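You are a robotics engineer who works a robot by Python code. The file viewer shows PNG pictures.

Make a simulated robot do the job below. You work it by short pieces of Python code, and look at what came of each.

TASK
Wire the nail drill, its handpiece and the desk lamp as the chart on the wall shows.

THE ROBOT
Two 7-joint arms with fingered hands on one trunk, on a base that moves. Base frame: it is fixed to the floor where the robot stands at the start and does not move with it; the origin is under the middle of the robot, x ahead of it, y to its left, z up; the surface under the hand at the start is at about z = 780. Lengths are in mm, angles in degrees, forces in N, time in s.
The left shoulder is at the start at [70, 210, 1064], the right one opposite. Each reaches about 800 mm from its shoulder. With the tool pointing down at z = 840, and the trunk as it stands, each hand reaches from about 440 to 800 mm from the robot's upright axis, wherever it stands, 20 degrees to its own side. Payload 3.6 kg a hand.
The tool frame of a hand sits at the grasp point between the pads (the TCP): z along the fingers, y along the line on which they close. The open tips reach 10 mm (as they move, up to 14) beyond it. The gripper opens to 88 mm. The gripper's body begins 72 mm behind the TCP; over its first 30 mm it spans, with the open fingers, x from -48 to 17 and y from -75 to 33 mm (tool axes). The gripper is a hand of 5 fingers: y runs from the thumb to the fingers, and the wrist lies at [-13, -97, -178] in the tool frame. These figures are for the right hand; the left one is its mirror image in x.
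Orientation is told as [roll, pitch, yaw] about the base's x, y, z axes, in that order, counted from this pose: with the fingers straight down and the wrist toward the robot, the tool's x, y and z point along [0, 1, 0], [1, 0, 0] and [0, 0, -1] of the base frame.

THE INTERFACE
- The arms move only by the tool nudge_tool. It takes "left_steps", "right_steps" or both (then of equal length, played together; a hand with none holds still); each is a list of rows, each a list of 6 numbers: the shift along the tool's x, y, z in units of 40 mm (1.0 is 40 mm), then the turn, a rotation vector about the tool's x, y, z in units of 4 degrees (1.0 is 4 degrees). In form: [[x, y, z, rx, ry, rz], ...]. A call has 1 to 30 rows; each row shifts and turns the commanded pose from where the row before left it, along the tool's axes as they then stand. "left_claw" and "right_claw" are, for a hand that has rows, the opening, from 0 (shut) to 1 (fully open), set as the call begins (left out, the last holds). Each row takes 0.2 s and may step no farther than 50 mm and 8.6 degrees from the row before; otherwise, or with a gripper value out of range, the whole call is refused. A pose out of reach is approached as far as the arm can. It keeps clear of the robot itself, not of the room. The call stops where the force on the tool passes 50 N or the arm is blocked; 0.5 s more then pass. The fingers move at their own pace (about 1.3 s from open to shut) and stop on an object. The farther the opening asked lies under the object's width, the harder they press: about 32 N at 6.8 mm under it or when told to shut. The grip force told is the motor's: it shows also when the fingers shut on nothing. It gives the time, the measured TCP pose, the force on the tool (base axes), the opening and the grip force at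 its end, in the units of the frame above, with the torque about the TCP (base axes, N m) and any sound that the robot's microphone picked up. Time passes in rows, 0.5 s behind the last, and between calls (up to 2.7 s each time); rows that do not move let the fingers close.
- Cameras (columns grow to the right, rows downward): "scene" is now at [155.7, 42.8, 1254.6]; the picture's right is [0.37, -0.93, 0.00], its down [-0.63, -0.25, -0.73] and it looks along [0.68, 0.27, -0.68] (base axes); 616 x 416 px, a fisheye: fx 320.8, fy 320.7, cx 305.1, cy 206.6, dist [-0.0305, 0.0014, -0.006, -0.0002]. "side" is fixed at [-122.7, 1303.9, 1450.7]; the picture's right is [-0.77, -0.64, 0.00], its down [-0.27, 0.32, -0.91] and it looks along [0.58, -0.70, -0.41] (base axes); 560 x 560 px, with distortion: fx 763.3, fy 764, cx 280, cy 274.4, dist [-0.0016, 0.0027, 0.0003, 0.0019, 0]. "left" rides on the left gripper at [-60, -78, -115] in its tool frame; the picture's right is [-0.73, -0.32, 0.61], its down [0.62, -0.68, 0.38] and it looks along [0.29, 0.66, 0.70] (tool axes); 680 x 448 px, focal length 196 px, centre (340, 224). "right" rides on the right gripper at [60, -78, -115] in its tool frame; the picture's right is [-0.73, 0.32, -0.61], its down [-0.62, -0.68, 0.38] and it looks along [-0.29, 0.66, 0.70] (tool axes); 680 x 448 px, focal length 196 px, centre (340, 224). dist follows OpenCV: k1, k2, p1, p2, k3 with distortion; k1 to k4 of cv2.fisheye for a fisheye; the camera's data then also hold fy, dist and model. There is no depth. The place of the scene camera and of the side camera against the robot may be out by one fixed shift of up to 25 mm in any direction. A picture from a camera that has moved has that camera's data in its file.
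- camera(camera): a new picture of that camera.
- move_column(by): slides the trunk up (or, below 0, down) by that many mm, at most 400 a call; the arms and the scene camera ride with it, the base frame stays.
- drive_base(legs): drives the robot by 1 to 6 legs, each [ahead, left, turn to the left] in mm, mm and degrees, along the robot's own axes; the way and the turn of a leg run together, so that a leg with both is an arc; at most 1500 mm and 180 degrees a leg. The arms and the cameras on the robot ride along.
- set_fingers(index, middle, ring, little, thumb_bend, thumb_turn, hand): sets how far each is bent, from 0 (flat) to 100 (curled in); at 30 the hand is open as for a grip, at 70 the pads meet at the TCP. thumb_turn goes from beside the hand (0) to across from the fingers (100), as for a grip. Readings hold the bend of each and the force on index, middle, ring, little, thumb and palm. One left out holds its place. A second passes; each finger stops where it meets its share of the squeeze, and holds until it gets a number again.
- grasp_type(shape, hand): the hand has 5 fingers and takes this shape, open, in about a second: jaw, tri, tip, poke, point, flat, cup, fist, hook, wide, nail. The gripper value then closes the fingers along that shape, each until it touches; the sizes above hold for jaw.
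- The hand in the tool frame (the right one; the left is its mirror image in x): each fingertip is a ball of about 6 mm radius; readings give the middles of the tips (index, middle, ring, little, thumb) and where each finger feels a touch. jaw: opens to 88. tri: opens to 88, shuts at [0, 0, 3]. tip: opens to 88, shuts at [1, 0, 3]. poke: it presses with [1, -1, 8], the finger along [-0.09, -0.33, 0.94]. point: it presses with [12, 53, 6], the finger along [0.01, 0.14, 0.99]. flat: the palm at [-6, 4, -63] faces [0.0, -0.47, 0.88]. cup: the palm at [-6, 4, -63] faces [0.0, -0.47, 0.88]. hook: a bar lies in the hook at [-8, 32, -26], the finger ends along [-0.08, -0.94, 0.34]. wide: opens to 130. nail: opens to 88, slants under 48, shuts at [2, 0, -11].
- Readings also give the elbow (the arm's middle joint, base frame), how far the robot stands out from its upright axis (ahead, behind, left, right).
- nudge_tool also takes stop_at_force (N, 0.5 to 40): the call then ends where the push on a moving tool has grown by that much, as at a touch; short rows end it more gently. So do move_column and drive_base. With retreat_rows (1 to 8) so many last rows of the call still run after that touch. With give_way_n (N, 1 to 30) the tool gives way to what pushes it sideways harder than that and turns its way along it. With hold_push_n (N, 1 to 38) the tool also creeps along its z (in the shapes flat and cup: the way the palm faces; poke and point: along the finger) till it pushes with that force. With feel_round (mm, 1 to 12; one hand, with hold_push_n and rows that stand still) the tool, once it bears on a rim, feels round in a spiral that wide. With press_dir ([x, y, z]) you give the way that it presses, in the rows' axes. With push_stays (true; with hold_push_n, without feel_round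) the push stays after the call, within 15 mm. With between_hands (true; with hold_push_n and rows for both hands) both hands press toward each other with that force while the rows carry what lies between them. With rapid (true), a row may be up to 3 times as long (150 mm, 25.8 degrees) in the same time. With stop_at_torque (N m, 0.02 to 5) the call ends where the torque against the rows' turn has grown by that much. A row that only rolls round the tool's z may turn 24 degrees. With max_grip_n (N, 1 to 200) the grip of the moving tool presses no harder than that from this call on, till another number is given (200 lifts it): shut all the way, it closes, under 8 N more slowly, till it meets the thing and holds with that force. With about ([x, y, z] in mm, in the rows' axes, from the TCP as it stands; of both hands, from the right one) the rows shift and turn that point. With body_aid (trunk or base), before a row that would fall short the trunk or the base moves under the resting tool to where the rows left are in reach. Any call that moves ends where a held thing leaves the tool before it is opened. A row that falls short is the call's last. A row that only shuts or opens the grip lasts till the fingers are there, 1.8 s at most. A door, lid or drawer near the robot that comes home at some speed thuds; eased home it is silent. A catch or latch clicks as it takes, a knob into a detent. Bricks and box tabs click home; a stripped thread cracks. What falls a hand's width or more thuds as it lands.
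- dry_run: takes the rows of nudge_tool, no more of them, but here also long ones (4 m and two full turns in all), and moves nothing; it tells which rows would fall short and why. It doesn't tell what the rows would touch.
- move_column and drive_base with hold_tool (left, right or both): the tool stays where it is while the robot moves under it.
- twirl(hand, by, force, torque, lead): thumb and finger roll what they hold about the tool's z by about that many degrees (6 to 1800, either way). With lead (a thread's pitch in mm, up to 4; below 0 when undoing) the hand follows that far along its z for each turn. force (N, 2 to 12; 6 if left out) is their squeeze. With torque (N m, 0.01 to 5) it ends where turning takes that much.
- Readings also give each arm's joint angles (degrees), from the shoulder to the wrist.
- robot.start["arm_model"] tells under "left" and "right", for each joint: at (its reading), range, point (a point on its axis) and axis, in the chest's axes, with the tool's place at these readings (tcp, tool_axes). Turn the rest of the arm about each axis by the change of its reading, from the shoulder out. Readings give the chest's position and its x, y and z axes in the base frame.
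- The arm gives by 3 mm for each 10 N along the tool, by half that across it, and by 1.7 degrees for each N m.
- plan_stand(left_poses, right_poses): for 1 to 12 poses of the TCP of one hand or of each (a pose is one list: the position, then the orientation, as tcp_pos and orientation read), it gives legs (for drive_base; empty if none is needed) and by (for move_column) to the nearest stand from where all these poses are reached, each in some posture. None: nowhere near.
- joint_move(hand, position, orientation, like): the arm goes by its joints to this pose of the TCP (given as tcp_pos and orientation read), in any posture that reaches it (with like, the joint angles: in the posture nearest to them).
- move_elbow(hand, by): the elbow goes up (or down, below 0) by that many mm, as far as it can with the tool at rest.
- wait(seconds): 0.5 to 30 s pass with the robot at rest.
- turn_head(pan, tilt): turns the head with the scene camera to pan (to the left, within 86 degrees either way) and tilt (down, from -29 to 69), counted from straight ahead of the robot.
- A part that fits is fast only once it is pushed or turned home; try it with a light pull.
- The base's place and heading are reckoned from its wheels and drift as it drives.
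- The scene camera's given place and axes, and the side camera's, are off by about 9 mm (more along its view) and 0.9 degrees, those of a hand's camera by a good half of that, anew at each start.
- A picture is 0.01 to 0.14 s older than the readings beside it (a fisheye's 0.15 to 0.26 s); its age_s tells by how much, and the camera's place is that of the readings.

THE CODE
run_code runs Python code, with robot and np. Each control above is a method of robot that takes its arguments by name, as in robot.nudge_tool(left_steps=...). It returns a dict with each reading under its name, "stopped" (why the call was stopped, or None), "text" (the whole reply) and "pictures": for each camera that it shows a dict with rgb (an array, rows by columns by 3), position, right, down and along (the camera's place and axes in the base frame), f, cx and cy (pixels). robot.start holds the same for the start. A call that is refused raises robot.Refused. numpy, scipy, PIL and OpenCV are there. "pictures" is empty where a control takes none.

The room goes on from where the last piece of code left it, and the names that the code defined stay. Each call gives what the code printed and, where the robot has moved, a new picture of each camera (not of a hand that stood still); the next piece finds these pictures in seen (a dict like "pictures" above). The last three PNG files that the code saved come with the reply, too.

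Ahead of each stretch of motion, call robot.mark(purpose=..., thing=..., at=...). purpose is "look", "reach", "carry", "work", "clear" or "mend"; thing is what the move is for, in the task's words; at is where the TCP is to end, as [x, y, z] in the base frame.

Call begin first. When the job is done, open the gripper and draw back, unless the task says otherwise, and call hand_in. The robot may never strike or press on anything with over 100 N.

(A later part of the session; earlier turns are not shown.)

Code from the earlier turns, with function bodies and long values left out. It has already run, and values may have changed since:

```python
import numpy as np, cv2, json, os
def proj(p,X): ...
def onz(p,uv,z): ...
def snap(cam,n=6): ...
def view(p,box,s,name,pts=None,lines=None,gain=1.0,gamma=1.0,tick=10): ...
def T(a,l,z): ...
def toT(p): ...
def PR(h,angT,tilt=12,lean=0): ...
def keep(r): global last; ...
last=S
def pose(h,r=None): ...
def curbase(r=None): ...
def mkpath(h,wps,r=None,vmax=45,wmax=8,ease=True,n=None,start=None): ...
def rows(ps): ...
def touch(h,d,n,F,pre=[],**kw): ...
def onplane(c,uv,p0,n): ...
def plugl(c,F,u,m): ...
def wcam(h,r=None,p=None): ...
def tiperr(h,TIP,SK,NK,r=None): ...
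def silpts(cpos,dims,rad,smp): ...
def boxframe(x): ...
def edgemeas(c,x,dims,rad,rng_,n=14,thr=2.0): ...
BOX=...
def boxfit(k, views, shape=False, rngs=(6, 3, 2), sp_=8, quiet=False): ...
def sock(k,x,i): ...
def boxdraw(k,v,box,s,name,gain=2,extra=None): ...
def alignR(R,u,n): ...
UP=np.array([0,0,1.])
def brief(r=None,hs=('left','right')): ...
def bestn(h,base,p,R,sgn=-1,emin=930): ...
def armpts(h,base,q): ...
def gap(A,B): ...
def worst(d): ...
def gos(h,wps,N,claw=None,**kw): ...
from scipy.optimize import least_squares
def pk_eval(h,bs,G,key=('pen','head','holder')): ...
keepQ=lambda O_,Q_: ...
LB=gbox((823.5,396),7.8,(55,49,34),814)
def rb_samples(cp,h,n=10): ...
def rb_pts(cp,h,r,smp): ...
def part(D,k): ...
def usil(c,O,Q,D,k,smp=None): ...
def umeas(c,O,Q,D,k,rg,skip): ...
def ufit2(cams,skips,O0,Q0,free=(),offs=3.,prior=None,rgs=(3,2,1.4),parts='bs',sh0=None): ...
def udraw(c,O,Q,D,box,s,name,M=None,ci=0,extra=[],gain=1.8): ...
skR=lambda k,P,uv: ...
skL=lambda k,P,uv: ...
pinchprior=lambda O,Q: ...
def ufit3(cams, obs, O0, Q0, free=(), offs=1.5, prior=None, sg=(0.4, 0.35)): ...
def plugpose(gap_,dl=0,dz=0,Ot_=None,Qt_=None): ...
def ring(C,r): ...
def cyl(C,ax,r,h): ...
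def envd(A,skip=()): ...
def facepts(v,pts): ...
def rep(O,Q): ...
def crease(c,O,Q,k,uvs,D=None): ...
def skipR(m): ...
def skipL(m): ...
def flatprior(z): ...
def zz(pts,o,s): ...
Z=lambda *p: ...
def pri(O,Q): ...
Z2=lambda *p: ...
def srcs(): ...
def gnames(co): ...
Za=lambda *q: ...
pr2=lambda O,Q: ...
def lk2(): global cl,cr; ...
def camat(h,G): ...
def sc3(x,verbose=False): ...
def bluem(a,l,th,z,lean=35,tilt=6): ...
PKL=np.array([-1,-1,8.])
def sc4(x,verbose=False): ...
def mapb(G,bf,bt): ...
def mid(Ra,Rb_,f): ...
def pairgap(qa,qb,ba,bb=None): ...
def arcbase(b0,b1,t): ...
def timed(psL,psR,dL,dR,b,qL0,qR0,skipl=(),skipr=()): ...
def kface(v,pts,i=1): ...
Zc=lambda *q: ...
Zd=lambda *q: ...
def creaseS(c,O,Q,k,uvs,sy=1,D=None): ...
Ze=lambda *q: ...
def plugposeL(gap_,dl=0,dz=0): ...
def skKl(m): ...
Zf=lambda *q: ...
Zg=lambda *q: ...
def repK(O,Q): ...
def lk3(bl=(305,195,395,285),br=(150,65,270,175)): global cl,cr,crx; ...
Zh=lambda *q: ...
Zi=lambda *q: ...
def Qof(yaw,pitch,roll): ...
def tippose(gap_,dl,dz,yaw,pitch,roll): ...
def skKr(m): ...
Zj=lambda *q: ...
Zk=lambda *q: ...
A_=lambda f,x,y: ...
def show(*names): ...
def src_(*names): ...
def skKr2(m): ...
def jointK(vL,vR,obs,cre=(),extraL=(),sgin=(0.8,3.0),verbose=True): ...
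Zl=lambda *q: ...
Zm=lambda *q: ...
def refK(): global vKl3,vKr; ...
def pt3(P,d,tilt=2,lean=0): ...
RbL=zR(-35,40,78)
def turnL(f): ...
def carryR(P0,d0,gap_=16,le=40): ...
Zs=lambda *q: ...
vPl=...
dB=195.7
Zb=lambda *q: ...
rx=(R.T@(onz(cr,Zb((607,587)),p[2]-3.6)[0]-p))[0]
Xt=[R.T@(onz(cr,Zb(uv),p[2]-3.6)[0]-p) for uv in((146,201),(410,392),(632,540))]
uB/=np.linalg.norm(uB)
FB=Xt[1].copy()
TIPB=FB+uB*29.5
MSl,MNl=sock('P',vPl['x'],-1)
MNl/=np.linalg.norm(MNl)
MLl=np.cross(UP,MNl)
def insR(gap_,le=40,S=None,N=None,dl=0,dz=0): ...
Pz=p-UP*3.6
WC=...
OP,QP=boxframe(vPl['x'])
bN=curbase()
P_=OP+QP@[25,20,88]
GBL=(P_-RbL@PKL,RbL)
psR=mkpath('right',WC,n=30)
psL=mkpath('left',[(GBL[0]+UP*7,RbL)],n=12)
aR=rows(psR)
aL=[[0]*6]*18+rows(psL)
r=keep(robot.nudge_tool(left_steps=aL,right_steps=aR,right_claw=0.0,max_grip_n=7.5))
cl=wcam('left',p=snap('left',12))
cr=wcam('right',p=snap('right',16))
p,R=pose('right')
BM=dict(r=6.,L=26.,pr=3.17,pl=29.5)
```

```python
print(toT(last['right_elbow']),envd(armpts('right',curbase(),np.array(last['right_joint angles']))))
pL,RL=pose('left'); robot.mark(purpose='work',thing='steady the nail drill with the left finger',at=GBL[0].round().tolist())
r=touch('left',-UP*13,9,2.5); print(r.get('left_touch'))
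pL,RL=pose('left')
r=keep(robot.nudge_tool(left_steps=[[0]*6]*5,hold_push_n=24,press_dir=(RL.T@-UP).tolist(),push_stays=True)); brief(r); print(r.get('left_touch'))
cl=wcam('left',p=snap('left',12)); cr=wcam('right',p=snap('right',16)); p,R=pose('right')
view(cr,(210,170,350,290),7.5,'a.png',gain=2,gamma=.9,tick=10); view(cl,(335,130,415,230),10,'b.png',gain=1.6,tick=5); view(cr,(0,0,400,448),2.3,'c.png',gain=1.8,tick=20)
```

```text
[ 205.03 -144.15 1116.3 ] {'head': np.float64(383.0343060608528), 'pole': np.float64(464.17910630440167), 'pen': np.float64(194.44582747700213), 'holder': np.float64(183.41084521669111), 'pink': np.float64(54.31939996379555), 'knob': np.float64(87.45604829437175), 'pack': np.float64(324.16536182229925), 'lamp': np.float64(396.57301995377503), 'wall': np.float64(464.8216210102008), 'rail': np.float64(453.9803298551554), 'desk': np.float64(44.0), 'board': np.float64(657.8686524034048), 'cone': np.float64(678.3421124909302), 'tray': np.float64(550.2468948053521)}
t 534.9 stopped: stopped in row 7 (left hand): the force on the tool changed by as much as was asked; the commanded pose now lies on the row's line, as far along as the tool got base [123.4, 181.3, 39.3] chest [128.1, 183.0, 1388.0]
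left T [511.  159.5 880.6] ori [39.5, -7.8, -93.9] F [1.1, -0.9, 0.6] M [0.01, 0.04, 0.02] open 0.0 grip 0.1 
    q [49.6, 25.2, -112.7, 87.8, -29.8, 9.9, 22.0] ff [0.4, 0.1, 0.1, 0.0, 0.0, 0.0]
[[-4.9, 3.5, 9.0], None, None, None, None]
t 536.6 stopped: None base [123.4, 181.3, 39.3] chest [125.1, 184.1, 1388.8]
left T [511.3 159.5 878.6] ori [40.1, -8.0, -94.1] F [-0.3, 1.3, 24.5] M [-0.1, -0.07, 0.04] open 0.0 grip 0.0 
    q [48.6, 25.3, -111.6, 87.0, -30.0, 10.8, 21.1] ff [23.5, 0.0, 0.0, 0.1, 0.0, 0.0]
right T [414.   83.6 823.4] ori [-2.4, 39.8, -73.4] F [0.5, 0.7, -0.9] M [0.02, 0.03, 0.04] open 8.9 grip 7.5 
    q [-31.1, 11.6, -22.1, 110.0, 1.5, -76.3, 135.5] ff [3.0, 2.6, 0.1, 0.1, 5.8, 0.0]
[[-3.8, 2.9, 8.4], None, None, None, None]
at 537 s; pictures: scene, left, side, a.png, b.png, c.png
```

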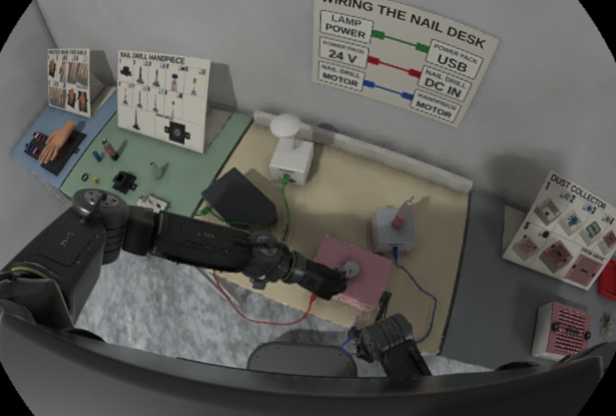

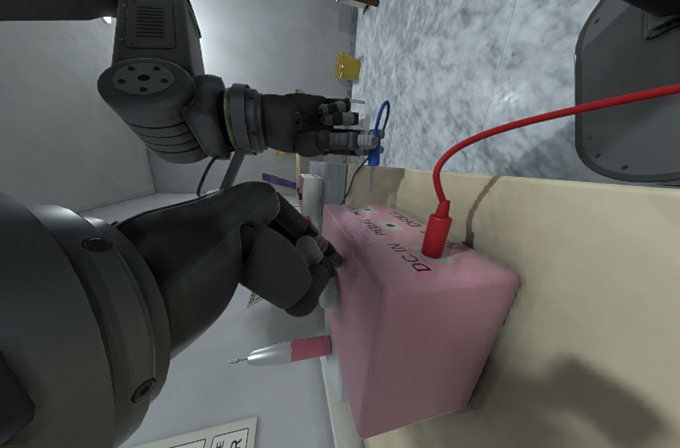

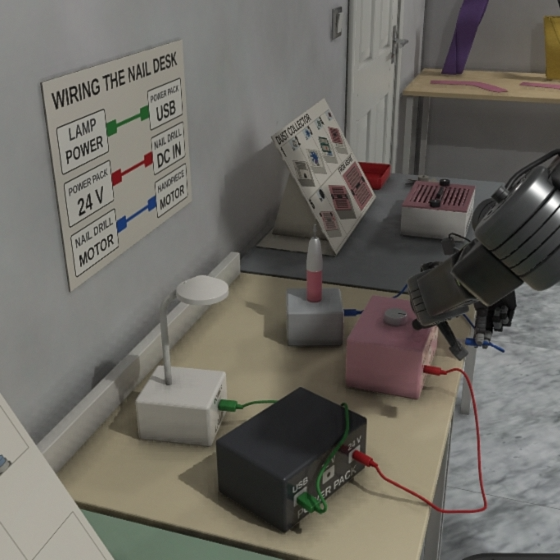

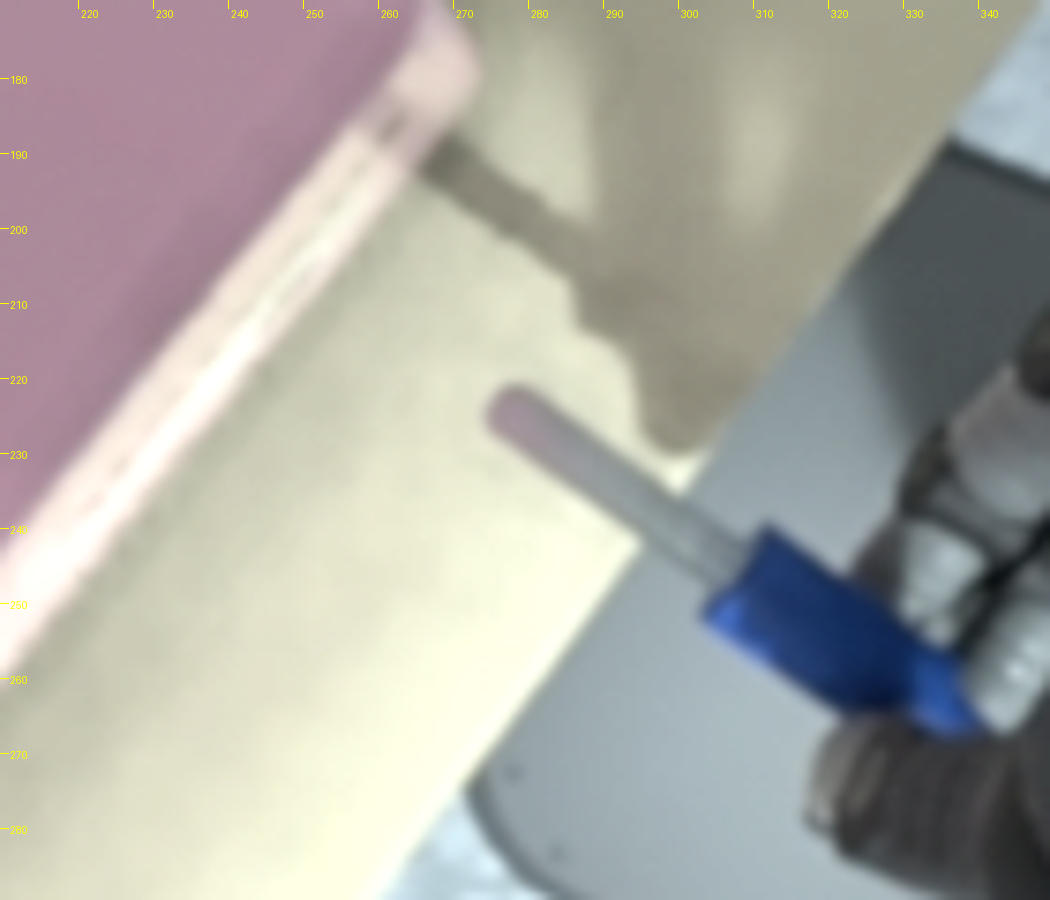

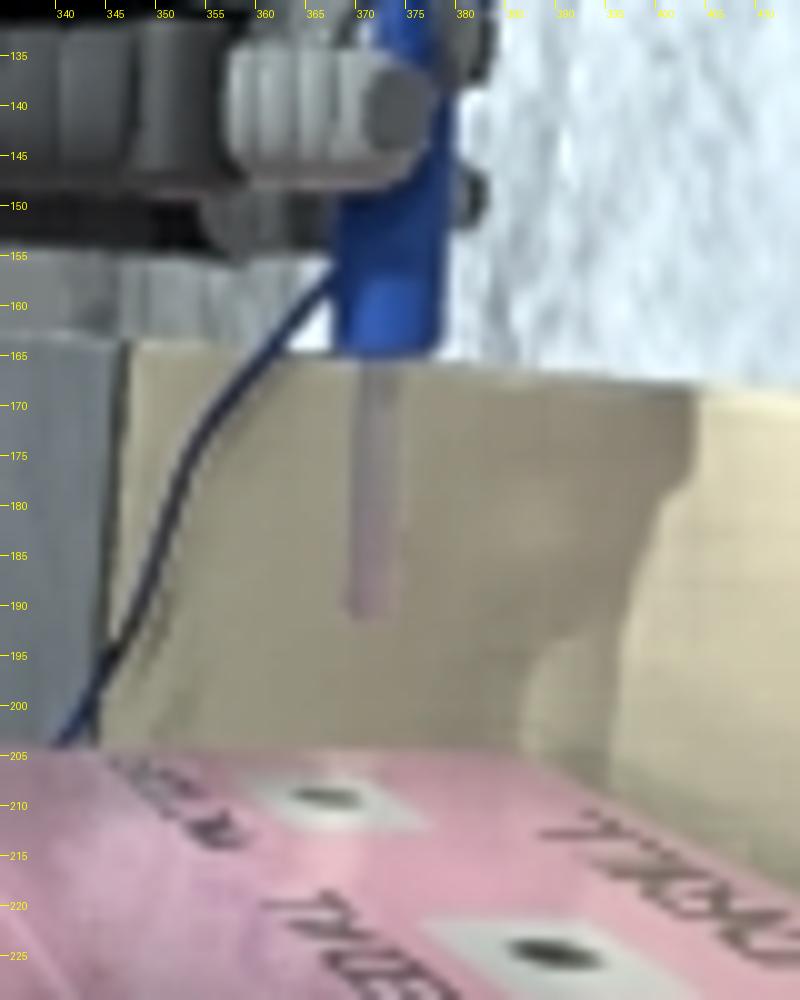

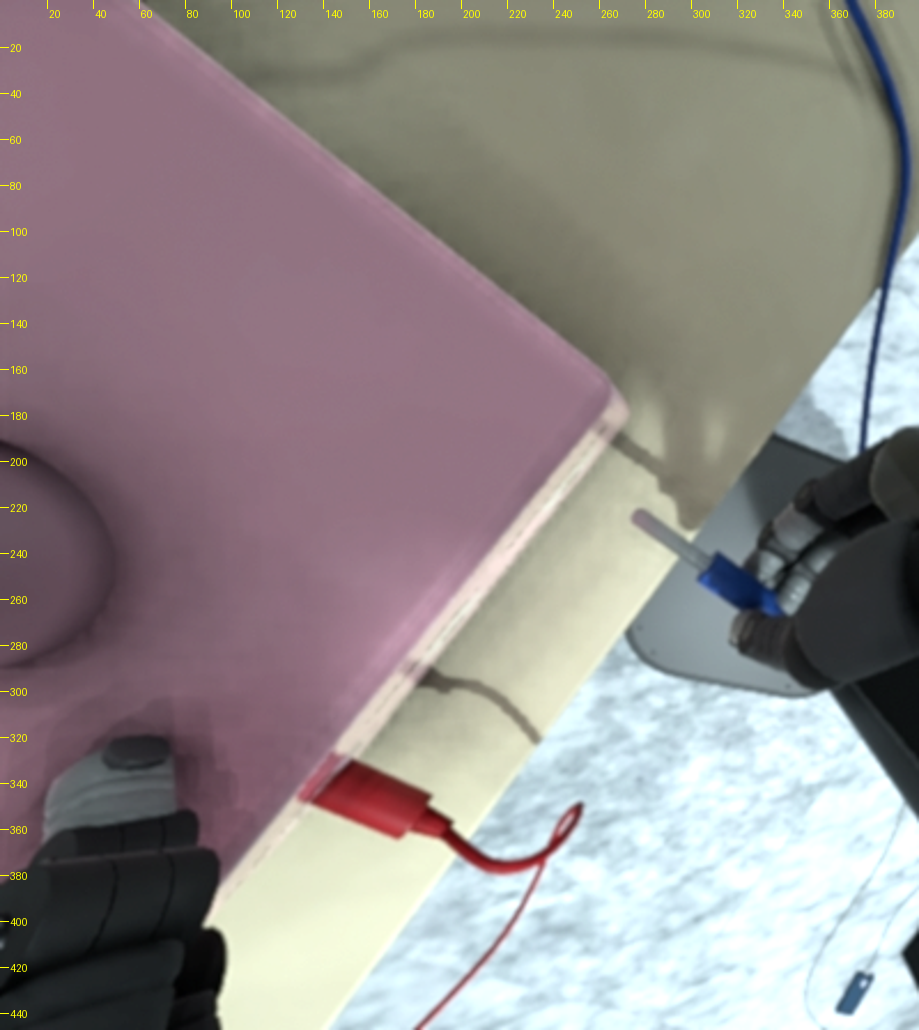

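```python
Zl=lambda *q:zz(q,(335,130),10); Zb=lambda *q:zz(q,(210,170),7.5)
skPl=lambda m:(m[1][0]<345 and 232<m[1][1]<315) or (415<m[1][0]<475 and m[1][1]<250) or (335<m[1][0]<345 and m[1][1]<208)
skPr=lambda m:(m[1][0]<105 and m[1][1]>340) or (130<m[1][0]<165 and 322<m[1][1]<352) or (170<m[1][0]<200 and 280<m[1][1]<300) or (255<m[1][0]<275 and 180<m[1][1]<200)
vPl=dict(c=cl,x=vPl['x'].copy(),skip=skPl); vPr=dict(c=cr,x=np.r_[vPl['x'][:3]-UP*1.5,vPl['x'][3],0,0],skip=skPr); boxfit('P',[vPl,vPr],rngs=(10,6,3,2,1.5),sp_=4)
boxdraw('P',vPr,(0,0,400,448),2.3,'c.png',gain=1.8); boxdraw('P',vPl,(310,180,540,445),3.8,'b.png',gain=1.6)
for i,uv in((-1,(328,797)),(0,(553,953))):
    O_,Q_=boxframe(vPl['x']); X_=onplane(cl,Zl(uv)[0],O_-Q_[:,0]*.4,Q_[:,0])[0]; print(i,(Q_.T@(X_-O_)).round(1),proj(cl,sock('P',vPl['x'],i)[0]-Q_[:,0]*.4).round(1),np.round(Zl(uv),1))
view(cr,(230,175,285,230),18,'a.png',gain=1.2,gamma=1.6,tick=5,lines=[proj(cr,sock('P',vPr['x'],-1)[0]+np.c_[0*np.arange(21)-.4,3.4*np.cos(np.linspace(0,6.3,21)),3.4*np.sin(np.linspace(0,6.3,21))]@boxframe(vPr['x'])[1].T)])
```

```text
view 0 n 49 [491.22 138.85 780.92] [-2.32  0.02 -1.15] sd [0.39 0.23 0.58 0.15]
 view 1 n 33 [490.56 141.5  782.98] [-1.65  0.06  0.23] sd [0.36 0.26 4.45 0.17]
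-1 [ -0.4 -54.9  43. ] [[371.  209.2]] [[367.3 209.2]]
0 [-0.4 -0.8 42.8] [[394.9 225.2]] [[389.8 224.8]]
at 537 s; pictures: c.png, b.png, a.png
```

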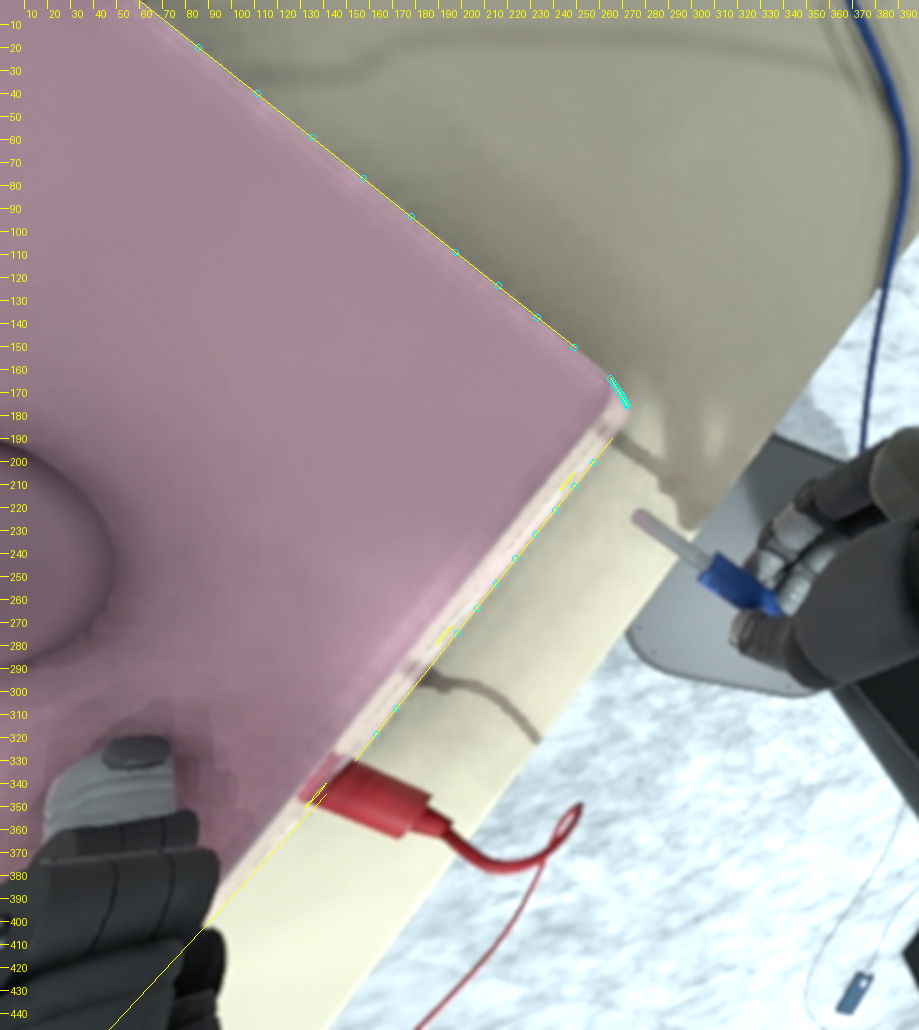

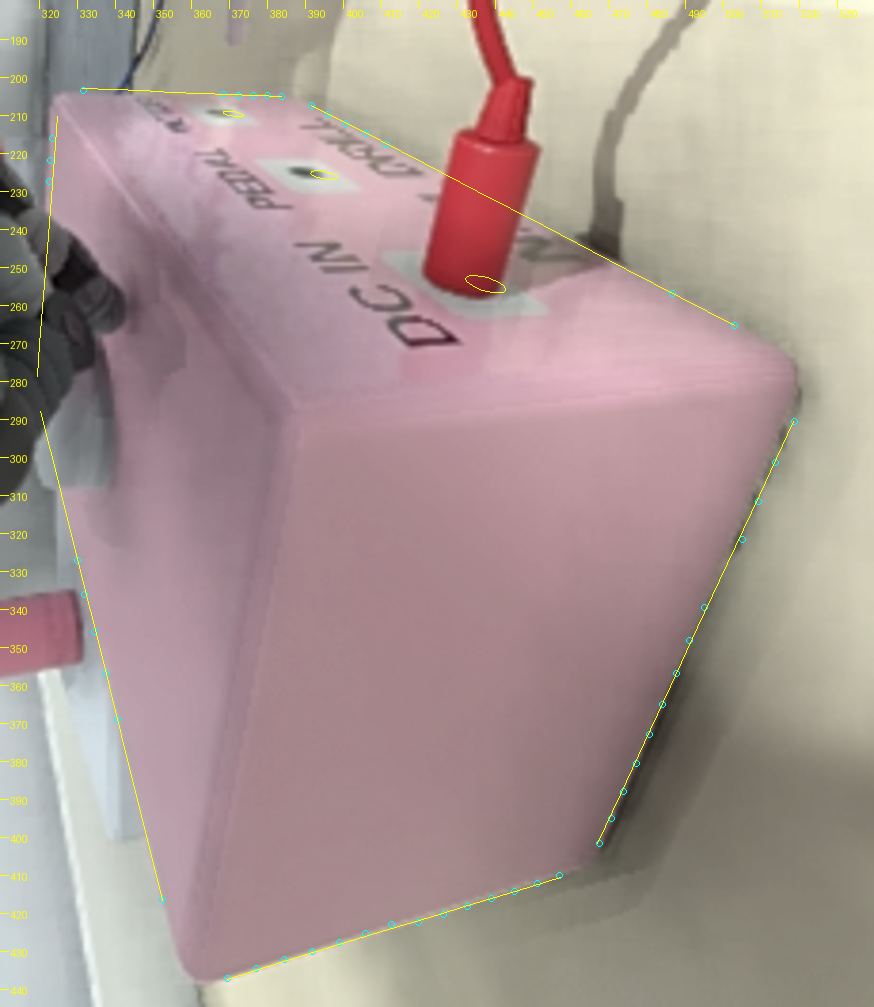

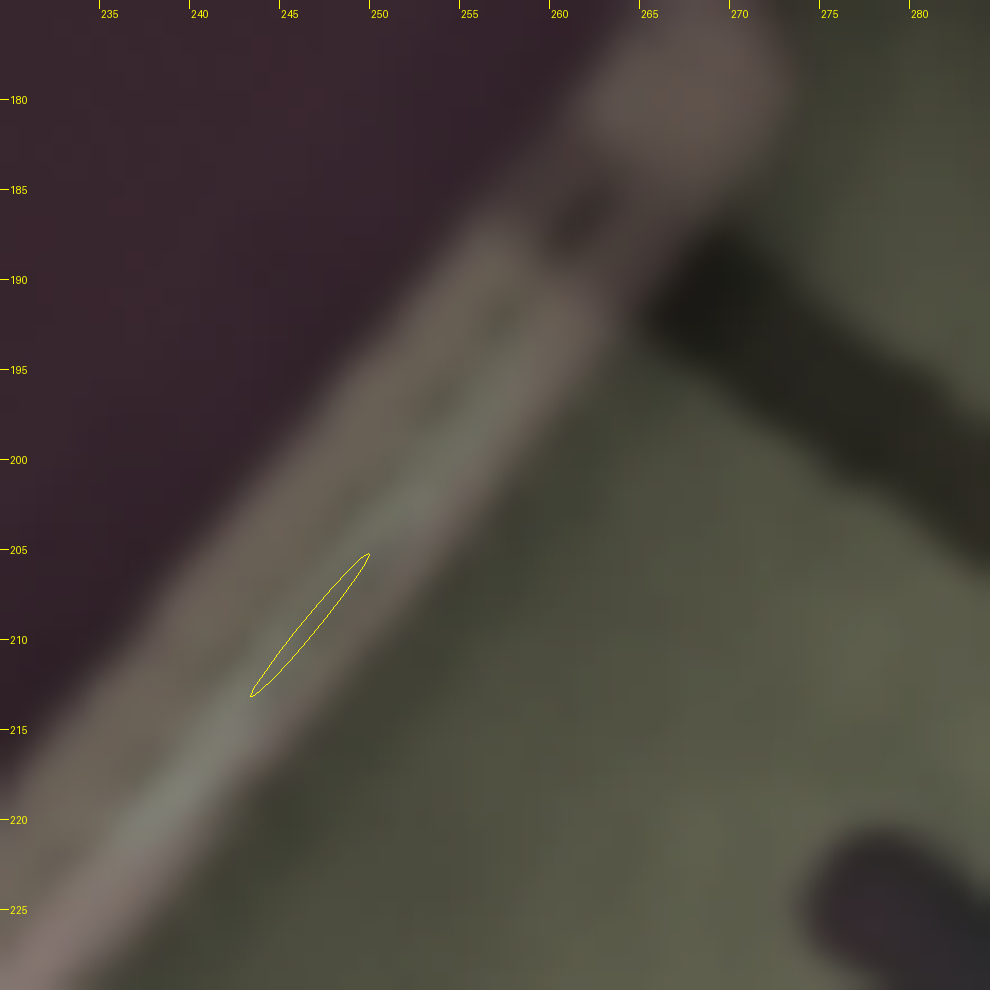

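```python
def boxP(v,holes,x0,rngs=(6,4,2,1.5),st=1.2):
    B=BOX['P']; x=np.array(x0,float); c=v['c']
    def hres(x):
        O,Q=boxframe(x); return np.concatenate([(proj(c,O+Q@[-.4,i*B['sp'],B['sz']])[0]-uv)/.3 for i,uv in holes]) if holes else np.zeros(0)
    pri_=lambda x:(x-np.array(x0)*[1,1,1,1,0,0])/[5,5,4,1.5,st,st]
    if holes: x=least_squares(lambda x:np.r_[hres(x),pri_(x)],x).x
    for rg in rngs:
        M=[m for m in edgemeas(c,x,B['dims'],B['rad'],rg) if not v['skip'](m)]
        def rs(x):
            O,Q=boxframe(x); P=silpts(Q.T@(c['position']-O),B['dims'],B['rad'],[m[0] for m in M])[0]
            return np.r_[((proj(c,P@Q.T+O)-[m[1] for m in M])*[m[2] for m in M]).sum(1)/.6,hres(x),pri_(x)]
        s=least_squares(rs,x,loss='soft_l1'); x=s.x
    v['x']=x; v['M']=M; v['holes']=holes; print(toT(x[:3]).round(1),x[3:].round(2),'n',len(M),'edge rms px',(np.sqrt(np.mean(s.fun[:len(M)]**2))*.6).round(2),'holes',(hres(x)*.3).round(2)); return v
hl=[(-1,np.array(Zl((328,797))[0])),(0,np.array(Zl((553,953))[0]))]
boxP(vPl,hl,np.r_[T(490.3,138.9,782.9),-1.8,0,0]); boxdraw('P',vPl,(310,180,540,445),3.8,'b.png',gain=1.6)
```

```text
[489.8 139.  784. ] [-2.12 -0.32  0.64] n 50 edge rms px 0.42 holes [ 1.51 -0.11  2.1   0.13]
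at 537 s; pictures: b.png
```

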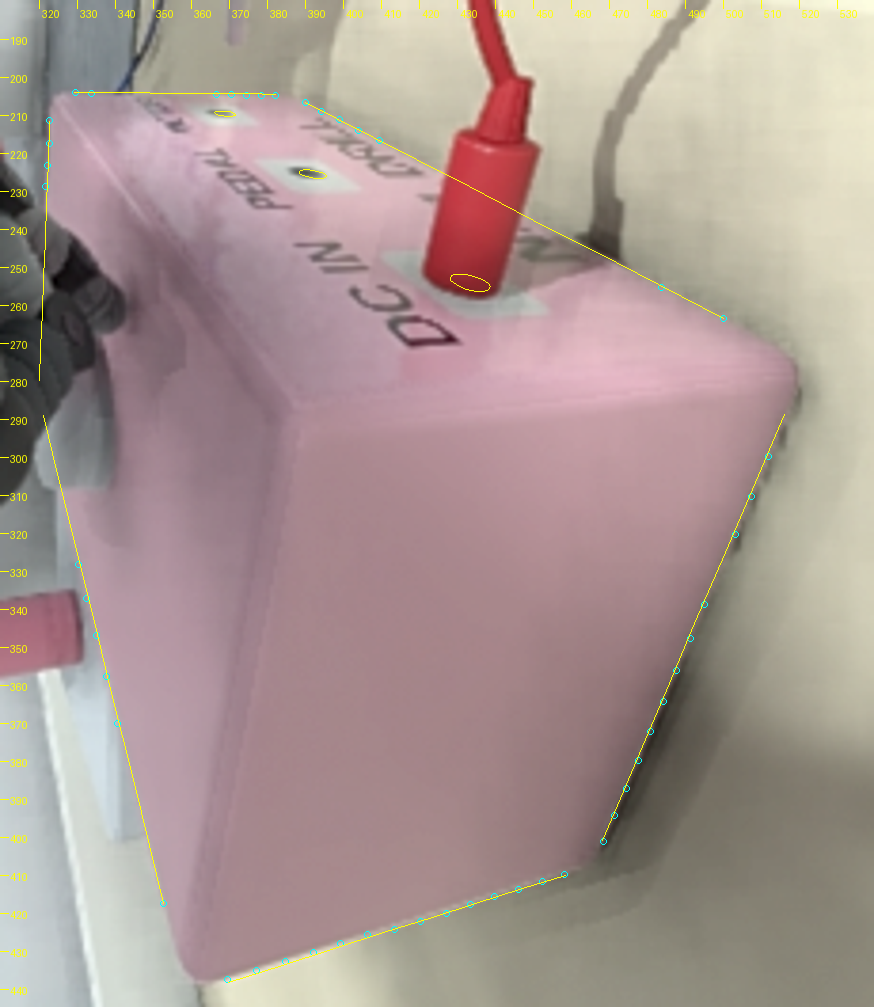

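```python
def jointP(vL,vR,obs,shape=True,verbose=True,sgin=1.5):
    B=BOX['P']; p,R=pose('right'); O0,Q0=boxframe(vR['x']); F0=Q0.T@(p+R@FB-O0); u0=Q0.T@R@uB; vs=[vL,vR]; g0=np.r_[B['dims'],B['sz'],B['sp']]
    def un(x):
        F=F0+x[12:15]; u=u0+[0,np.radians(x[15]),np.radians(x[16])]; u/=np.linalg.norm(u); W_=[]
        for j in(0,1): O,Q=boxframe(x[6*j:6*j+6]); W_.append((O+Q@F,Q@u))
        return F,u,W_,g0+x[17:22]
    def rs(x,split=False):
        r=[]; F,u,W_,g=un(x)
        for j,v in enumerate(vs):
            O,Q=boxframe(x[6*j:6*j+6]); c=v['c']; M=v['M']; P=silpts(Q.T@(c['position']-O),g[:3],B['rad'],[m[0] for m in M])[0]
            r.append(((proj(c,P@Q.T+O)-[m[1] for m in M])*[m[2] for m in M]).sum(1)/.6); r.append(x[6*j+4:6*j+6]/(1.0 if j==0 else .5))
        r.append([(x[8]-781.3)/1.5]); n0=len(r)
        for j,v in enumerate(vs):
            O,Q=boxframe(x[6*j:6*j+6])
            for i,uv in v.get('holes',[]): r.append((proj(v['c'],O+Q@[-.4,i*g[4],g[3]])[0]-uv)/(.2 if j==0 else .8))
        for ci,k,uvs in obs:
            c=vs[ci]['c']; Fw,uw=W_[ci]
            if k in('tip','front'): r.append((proj(c,Fw+uw*(BM['pl']+x[22] if k=='tip' else 0))[0]-uvs[0])/.6)
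            else:
                a,b=proj(c,[Fw-uw*20,Fw+uw*25]); d=(b-a)/np.linalg.norm(b-a); r.append((np.array(uvs)-a)@[-d[1],d[0]]/.3)
        if split: return r[n0:]
        r.append(x[17:22]/(2 if shape else .01)); r.append([x[22]/1.]); r.append((R.T@(W_[1][0]-W_[1][1]*22-p)-(FB-uB*22))/sgin); r.append(x[15:17]/8)
        return np.concatenate(r)
    s=least_squares(rs,np.r_[vL['x'],vR['x'],np.zeros(11)],loss='soft_l1'); F,u,W_,g=un(s.x); sd=np.sqrt(np.diag(np.linalg.inv(s.jac.T@s.jac)))
    S_b=np.array([0,-g[4],g[3]]); tip=F+u*(BM['pl']+s.x[22])-S_b; fr=F-S_b
    print('tip gap %.2f left %.2f up %.2f | yaw %.1f pitch %.1f | body gap %.1f left %.1f up %.1f'%(-tip[0],tip[1],tip[2],np.degrees(np.arctan2(u[1],u[0])),np.degrees(np.arcsin(u[2])),-fr[0],fr[1],fr[2]),'sd',sd[12:17].round(2))
    print(' box L',toT(s.x[:3]).round(1),s.x[3:6].round(2),' box R',toT(s.x[6:9]).round(1),s.x[9:12].round(2),'shape',g.round(1),'pl',(BM['pl']+s.x[22]).round(1))
    print(' in hand',(R.T@(W_[1][0]-p)).round(1),(R.T@W_[1][1]).round(3),' res',[np.round(a,1).tolist() for a in rs(s.x,True)])
    O,Q=boxframe(s.x[6:12]); return dict(x=s.x,W=W_,g=g,S=O+Q@S_b,N=Q[:,0],tip=tip,pl=BM['pl']+s.x[22])
vPr['holes']=[(-1,np.array([246.3,208.3]))]
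av=lambda *q:tuple(np.mean(q,0))
oP=[(0,'tip',Zl((369,620))),(0,'front',Zl((387,357))),(0,'ax',Zl(av((334,250),(451,250)),av((332,335),(446,335)),av((355,400),(402,400)),av((345,590),(393,590)))),
    (1,'tip',Zb((497,399))),(1,'front',Zb((737,570))),(1,'ax',Zb(av((535,390),(500,437)),av((680,492),(645,541)),av((785,535),(718,635)),av((880,606),(815,700))))]
JP=jointP(vPl,vPr,oP)
view(cr,(210,170,350,290),7.5,'a.png',gain=2,gamma=.9,tick=10,lines=plugl(cr,*JP['W'][1],BM)); view(cl,(335,130,415,230),10,'b.png',gain=1.6,tick=5,lines=plugl(cl,*JP['W'][0],BM))
```

```text
tip gap 21.01 left -3.23 up -3.64 | yaw -0.6 pitch -3.4 | body gap 50.1 left -2.9 up -1.9 sd [0.48 0.72 0.71 0.42 0.74]
 box L [490.  139.  783.9] [-1.91 -0.09  0.39]  box R [490.7 141.7 780.7] [-1.64  0.08  0.37] shape [118.3 170.5  88.2  40.1  55.9] pl 29.1
 in hand [25.3  0.6  4.2] [1.   0.   0.04]  res [[-0.4, -0.0], [0.4, 0.7], [0.2, 0.8], [-0.4, -0.4], [-0.2, -0.2], [0.2, -0.7, 1.3, -0.1], [-0.2, -0.3], [-0.2, 0.4], [-0.1, 0.7, -0.7, -0.1]]
at 537 s; pictures: a.png, b.png
```

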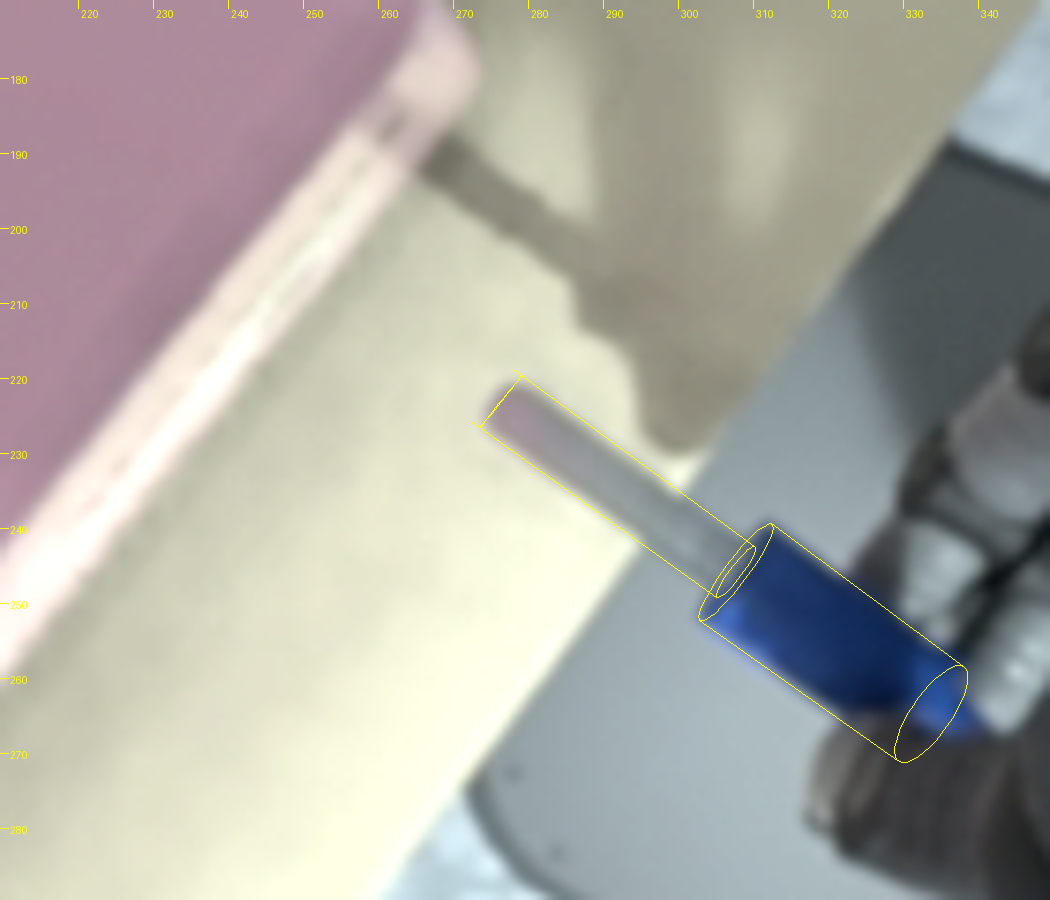

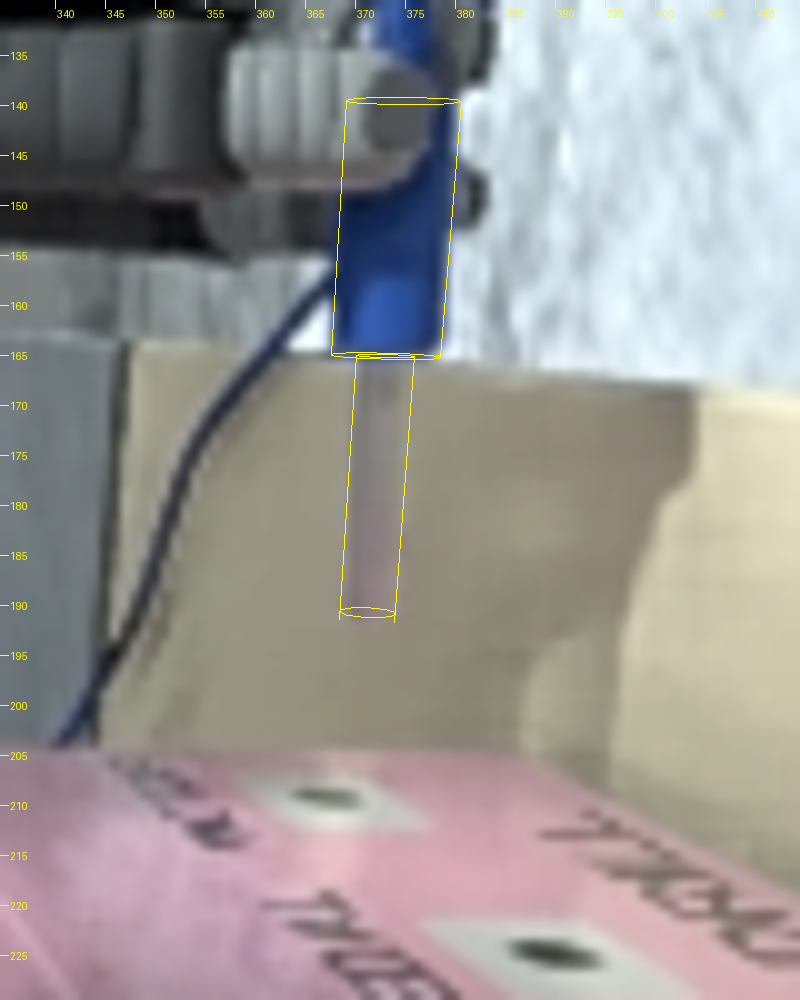

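```python
def updB(JP):
    global FB,uB,TIPB,SB,NB,LB
    p,R=pose('right'); FB=R.T@(JP['W'][1][0]-p); uB=R.T@JP['W'][1][1]; TIPB=FB+uB*JP['pl']; SB=JP['S']; NB=JP['N']; LB=np.cross(UP,NB); LB/=np.linalg.norm(LB)
updB(JP); BOX['P'].update(dims=JP['g'][:3],sz=JP['g'][3],sp=JP['g'][4]); print(toT(SB).round(1),toT(NB).round(3))
p,R=pose('right'); Rn=alignR(R,uB,NB); Pn=SB-NB*4-Rn@TIPB
t_=robot.dry_run(right_steps=rows([(p,R),(Pn,Rn),(Pn+NB*20,Rn),(Pn+NB*42,Rn)]))['text'].split('\n')[0]; print(t_); assert 'every' in t_
robot.mark(purpose='carry',thing='blue plug to the nail drill MOTOR socket',at=Pn.round().tolist())
r=gos('right',[(Pn,Rn)],7); brief(r,('left',)); tiperr('right',TIPB,SB,NB)
cl=wcam('left',p=snap('left',12)); cr=wcam('right',p=snap('right',16)); p,R=pose('right')
view(cr,(230,185,350,290),9,'a.png',gain=1.8,gamma=.9,tick=10); view(cl,(335,130,415,230),10,'b.png',gain=1.6,tick=5)
```

```text
[489.3  85.7 820.6] [ 1.   -0.03 -0.01]
every row is in reach
t 539.3 stopped: None base [123.4, 181.3, 39.3] chest [125.3, 184.0, 1388.8]
right T [431.9  83.9 825.4] ori [1.5, 40.1, -70.2] F [-1.0, 0.7, 0.0] M [0.01, -0.02, 0.02] open 8.9 grip 7.6 
    q [-29.9, 11.6, -22.0, 109.5, 0.0, -74.6, 135.1] ff [3.0, 2.7, 0.0, 0.0, 5.7, 0.0]
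t 539.3 stopped: None base [123.4, 181.3, 39.3] chest [125.3, 184.0, 1388.8]
left T [511.5 159.5 878.3] ori [40.1, -7.9, -94.0] F [-0.2, 1.4, 22.4] M [-0.1, -0.04, 0.01] open 0.0 grip 0.0 
    q [48.6, 25.3, -111.6, 87.0, -30.0, 10.8, 21.1] ff [22.3, 0.1, 0.0, 0.0, 0.0, 0.0]
tip: depth -2.8 left -1.8 up 1.3
at 539 s; pictures: scene, right, side, a.png, b.png
```

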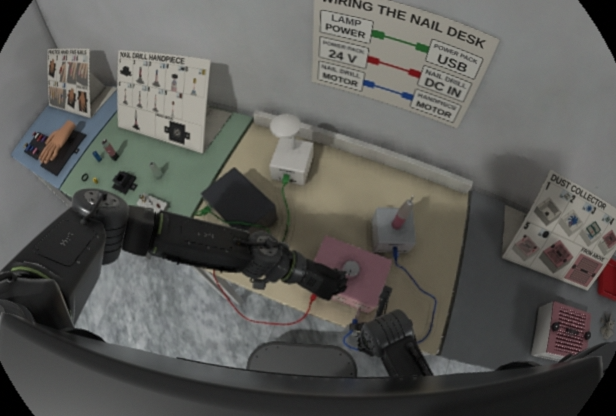

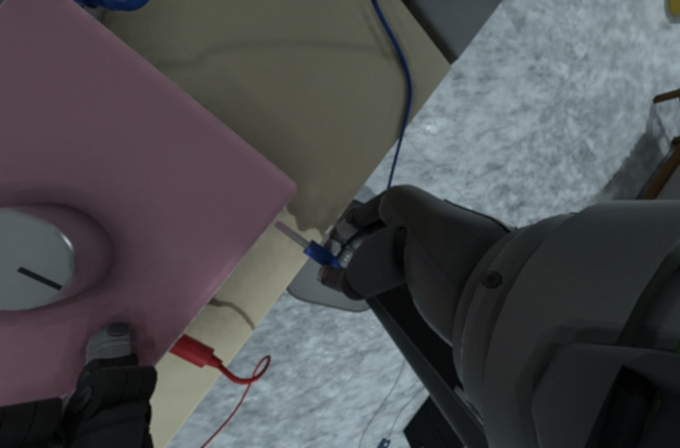

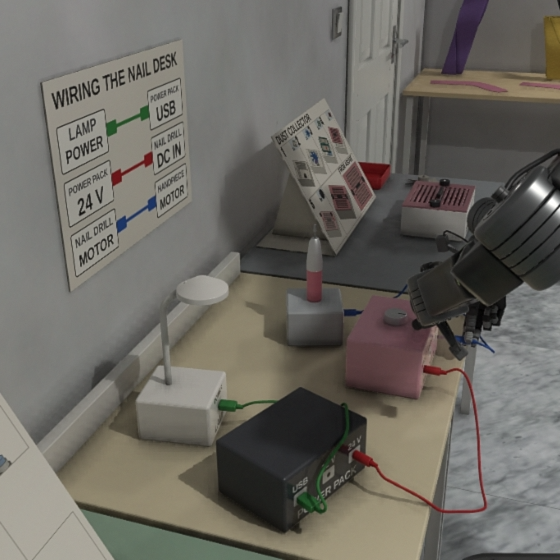

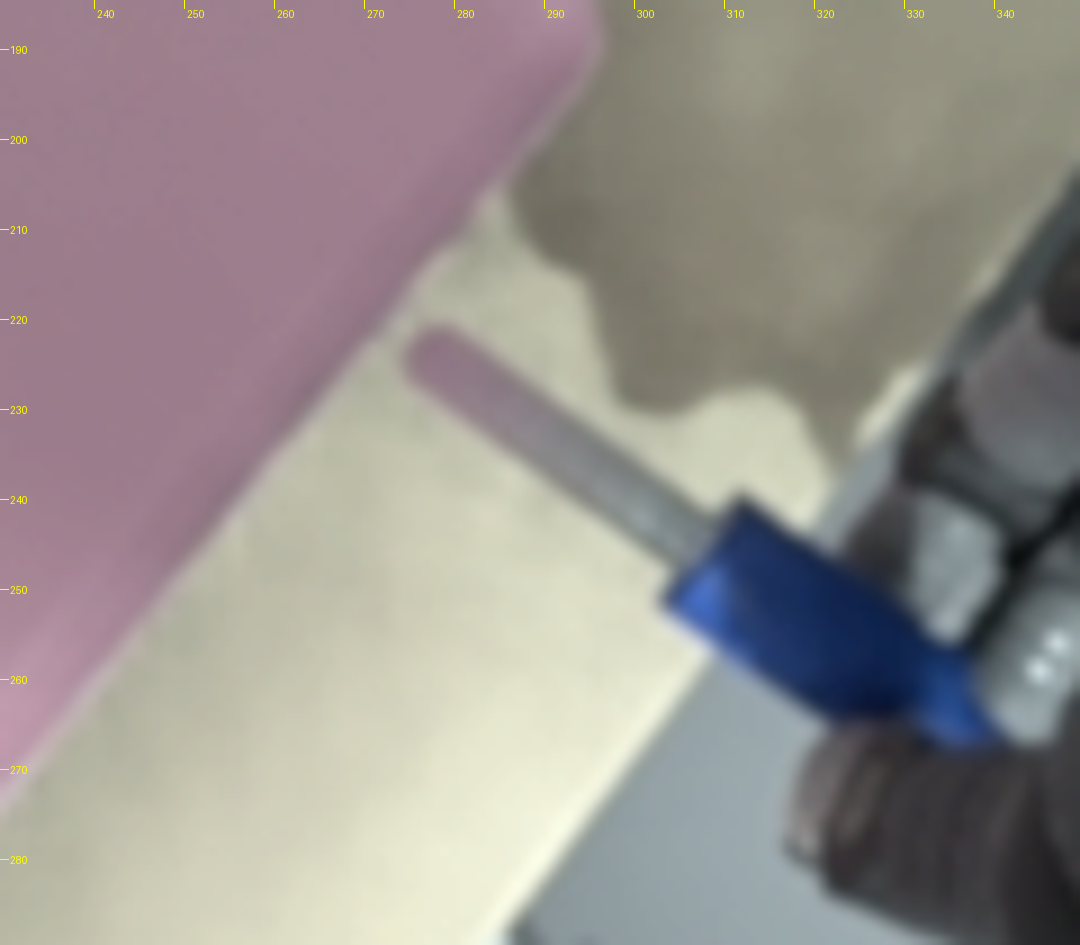

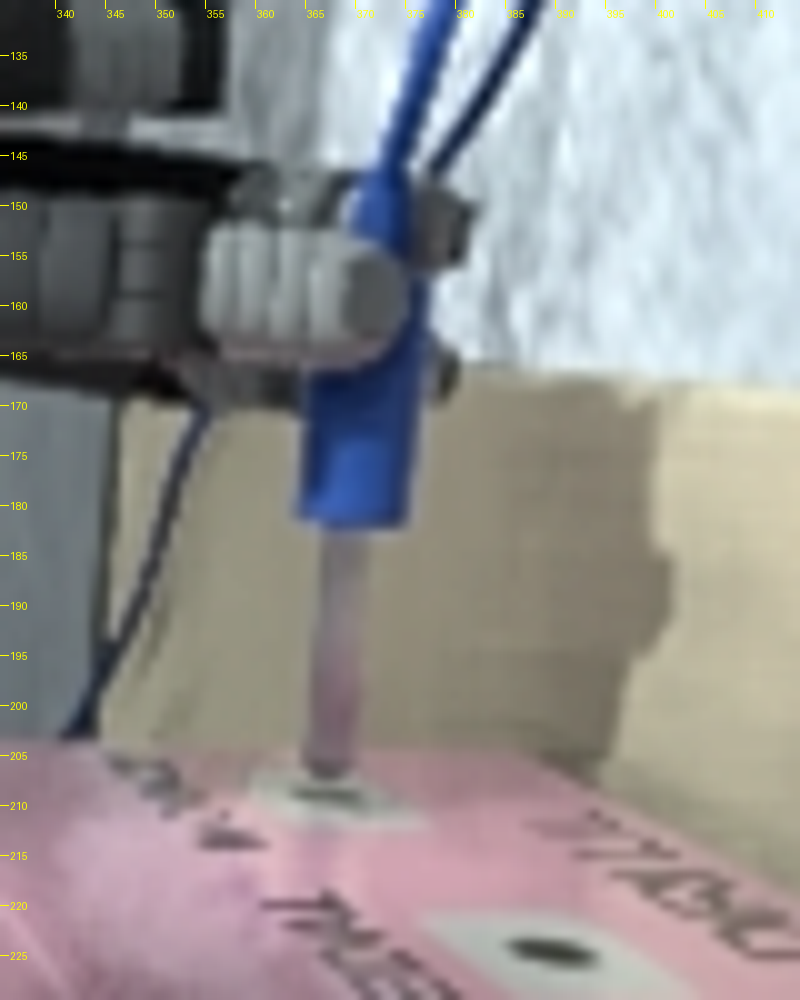

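```python
Zb=lambda *q:zz(q,(230,185),9)
hl=[(-1,np.array(Zl((327,795))[0])),(0,np.array(Zl((551,951))[0]))]
vPl=dict(c=cl,skip=lambda m:skPl(m) or (362<m[1][0]<373 and m[1][1]<210)); boxP(vPl,hl,JP['x'][:6],rngs=(3,2,1.5))
vPr=dict(c=cr,skip=lambda m:(m[1][0]<190 and m[1][1]>325) or (m[1][1]<20 and m[1][0]<110) or (266<m[1][0]<280 and 212<m[1][1]<228)); boxP(vPr,[],JP['x'][6:12],rngs=(6,4,2,1.5),st=.5)
oP=[(0,'tip',Zl((329,779))),(0,'front',Zl((352,524))),(0,'ax',Zl(av((305,400),(420,400)),av((298,505),(408,505)),av((320,560),(368,560)),av((306,740),(355,740)))),
    (1,'tip',Zb((414,339))),(1,'front',Zb((703,552))),(1,'ax',Zb(av((458,328),(415,387)),av((690,497),(652,551)),av((760,505),(680,618)),av((890,595),(812,707))))]
JP2=jointP(vPl,vPr,oP,shape=False)
vv=dict(c=cr,x=JP2['x'][6:12],M=vPr['M']); boxdraw('P',vv,(40,0,380,400),2.6,'a.png',gain=1.8,extra=plugl(cr,*JP2['W'][1],BM))
```

```text
[490.2 139.2 783.6] [-1.91  0.02  0.29] n 49 edge rms px 0.29 holes [-0.03 -0.08  0.24  0.09]
[490.5 140.3 779.7] [-1.67 -0.14  0.01] n 35 edge rms px 0.39 holes []
tip gap 2.20 left -0.62 up -0.06 | yaw 0.8 pitch -1.3 | body gap 31.6 left -1.0 up 0.6 sd [0.41 0.47 0.35 0.44 0.7 ]
 box L [490.1 139.2 783.7] [-1.89  0.05  0.33]  box R [490.5 140.4 781.1] [-1.67 -0.16 -0.01] shape [118.3 170.5  88.2  40.1  55.9] pl 29.4
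 in hand [25.2  1.   4.3] [1.   0.   0.06]  res [[-0.3, -0.4], [0.9, 0.4], [-0.4, -0.2], [-0.2, -0.1], [-0.2, -0.2, 1.0, -0.0], [-0.3, 0.2], [0.3, -0.6], [-0.0, 0.2, -0.6, 0.6]]
at 539 s; pictures: a.png
```

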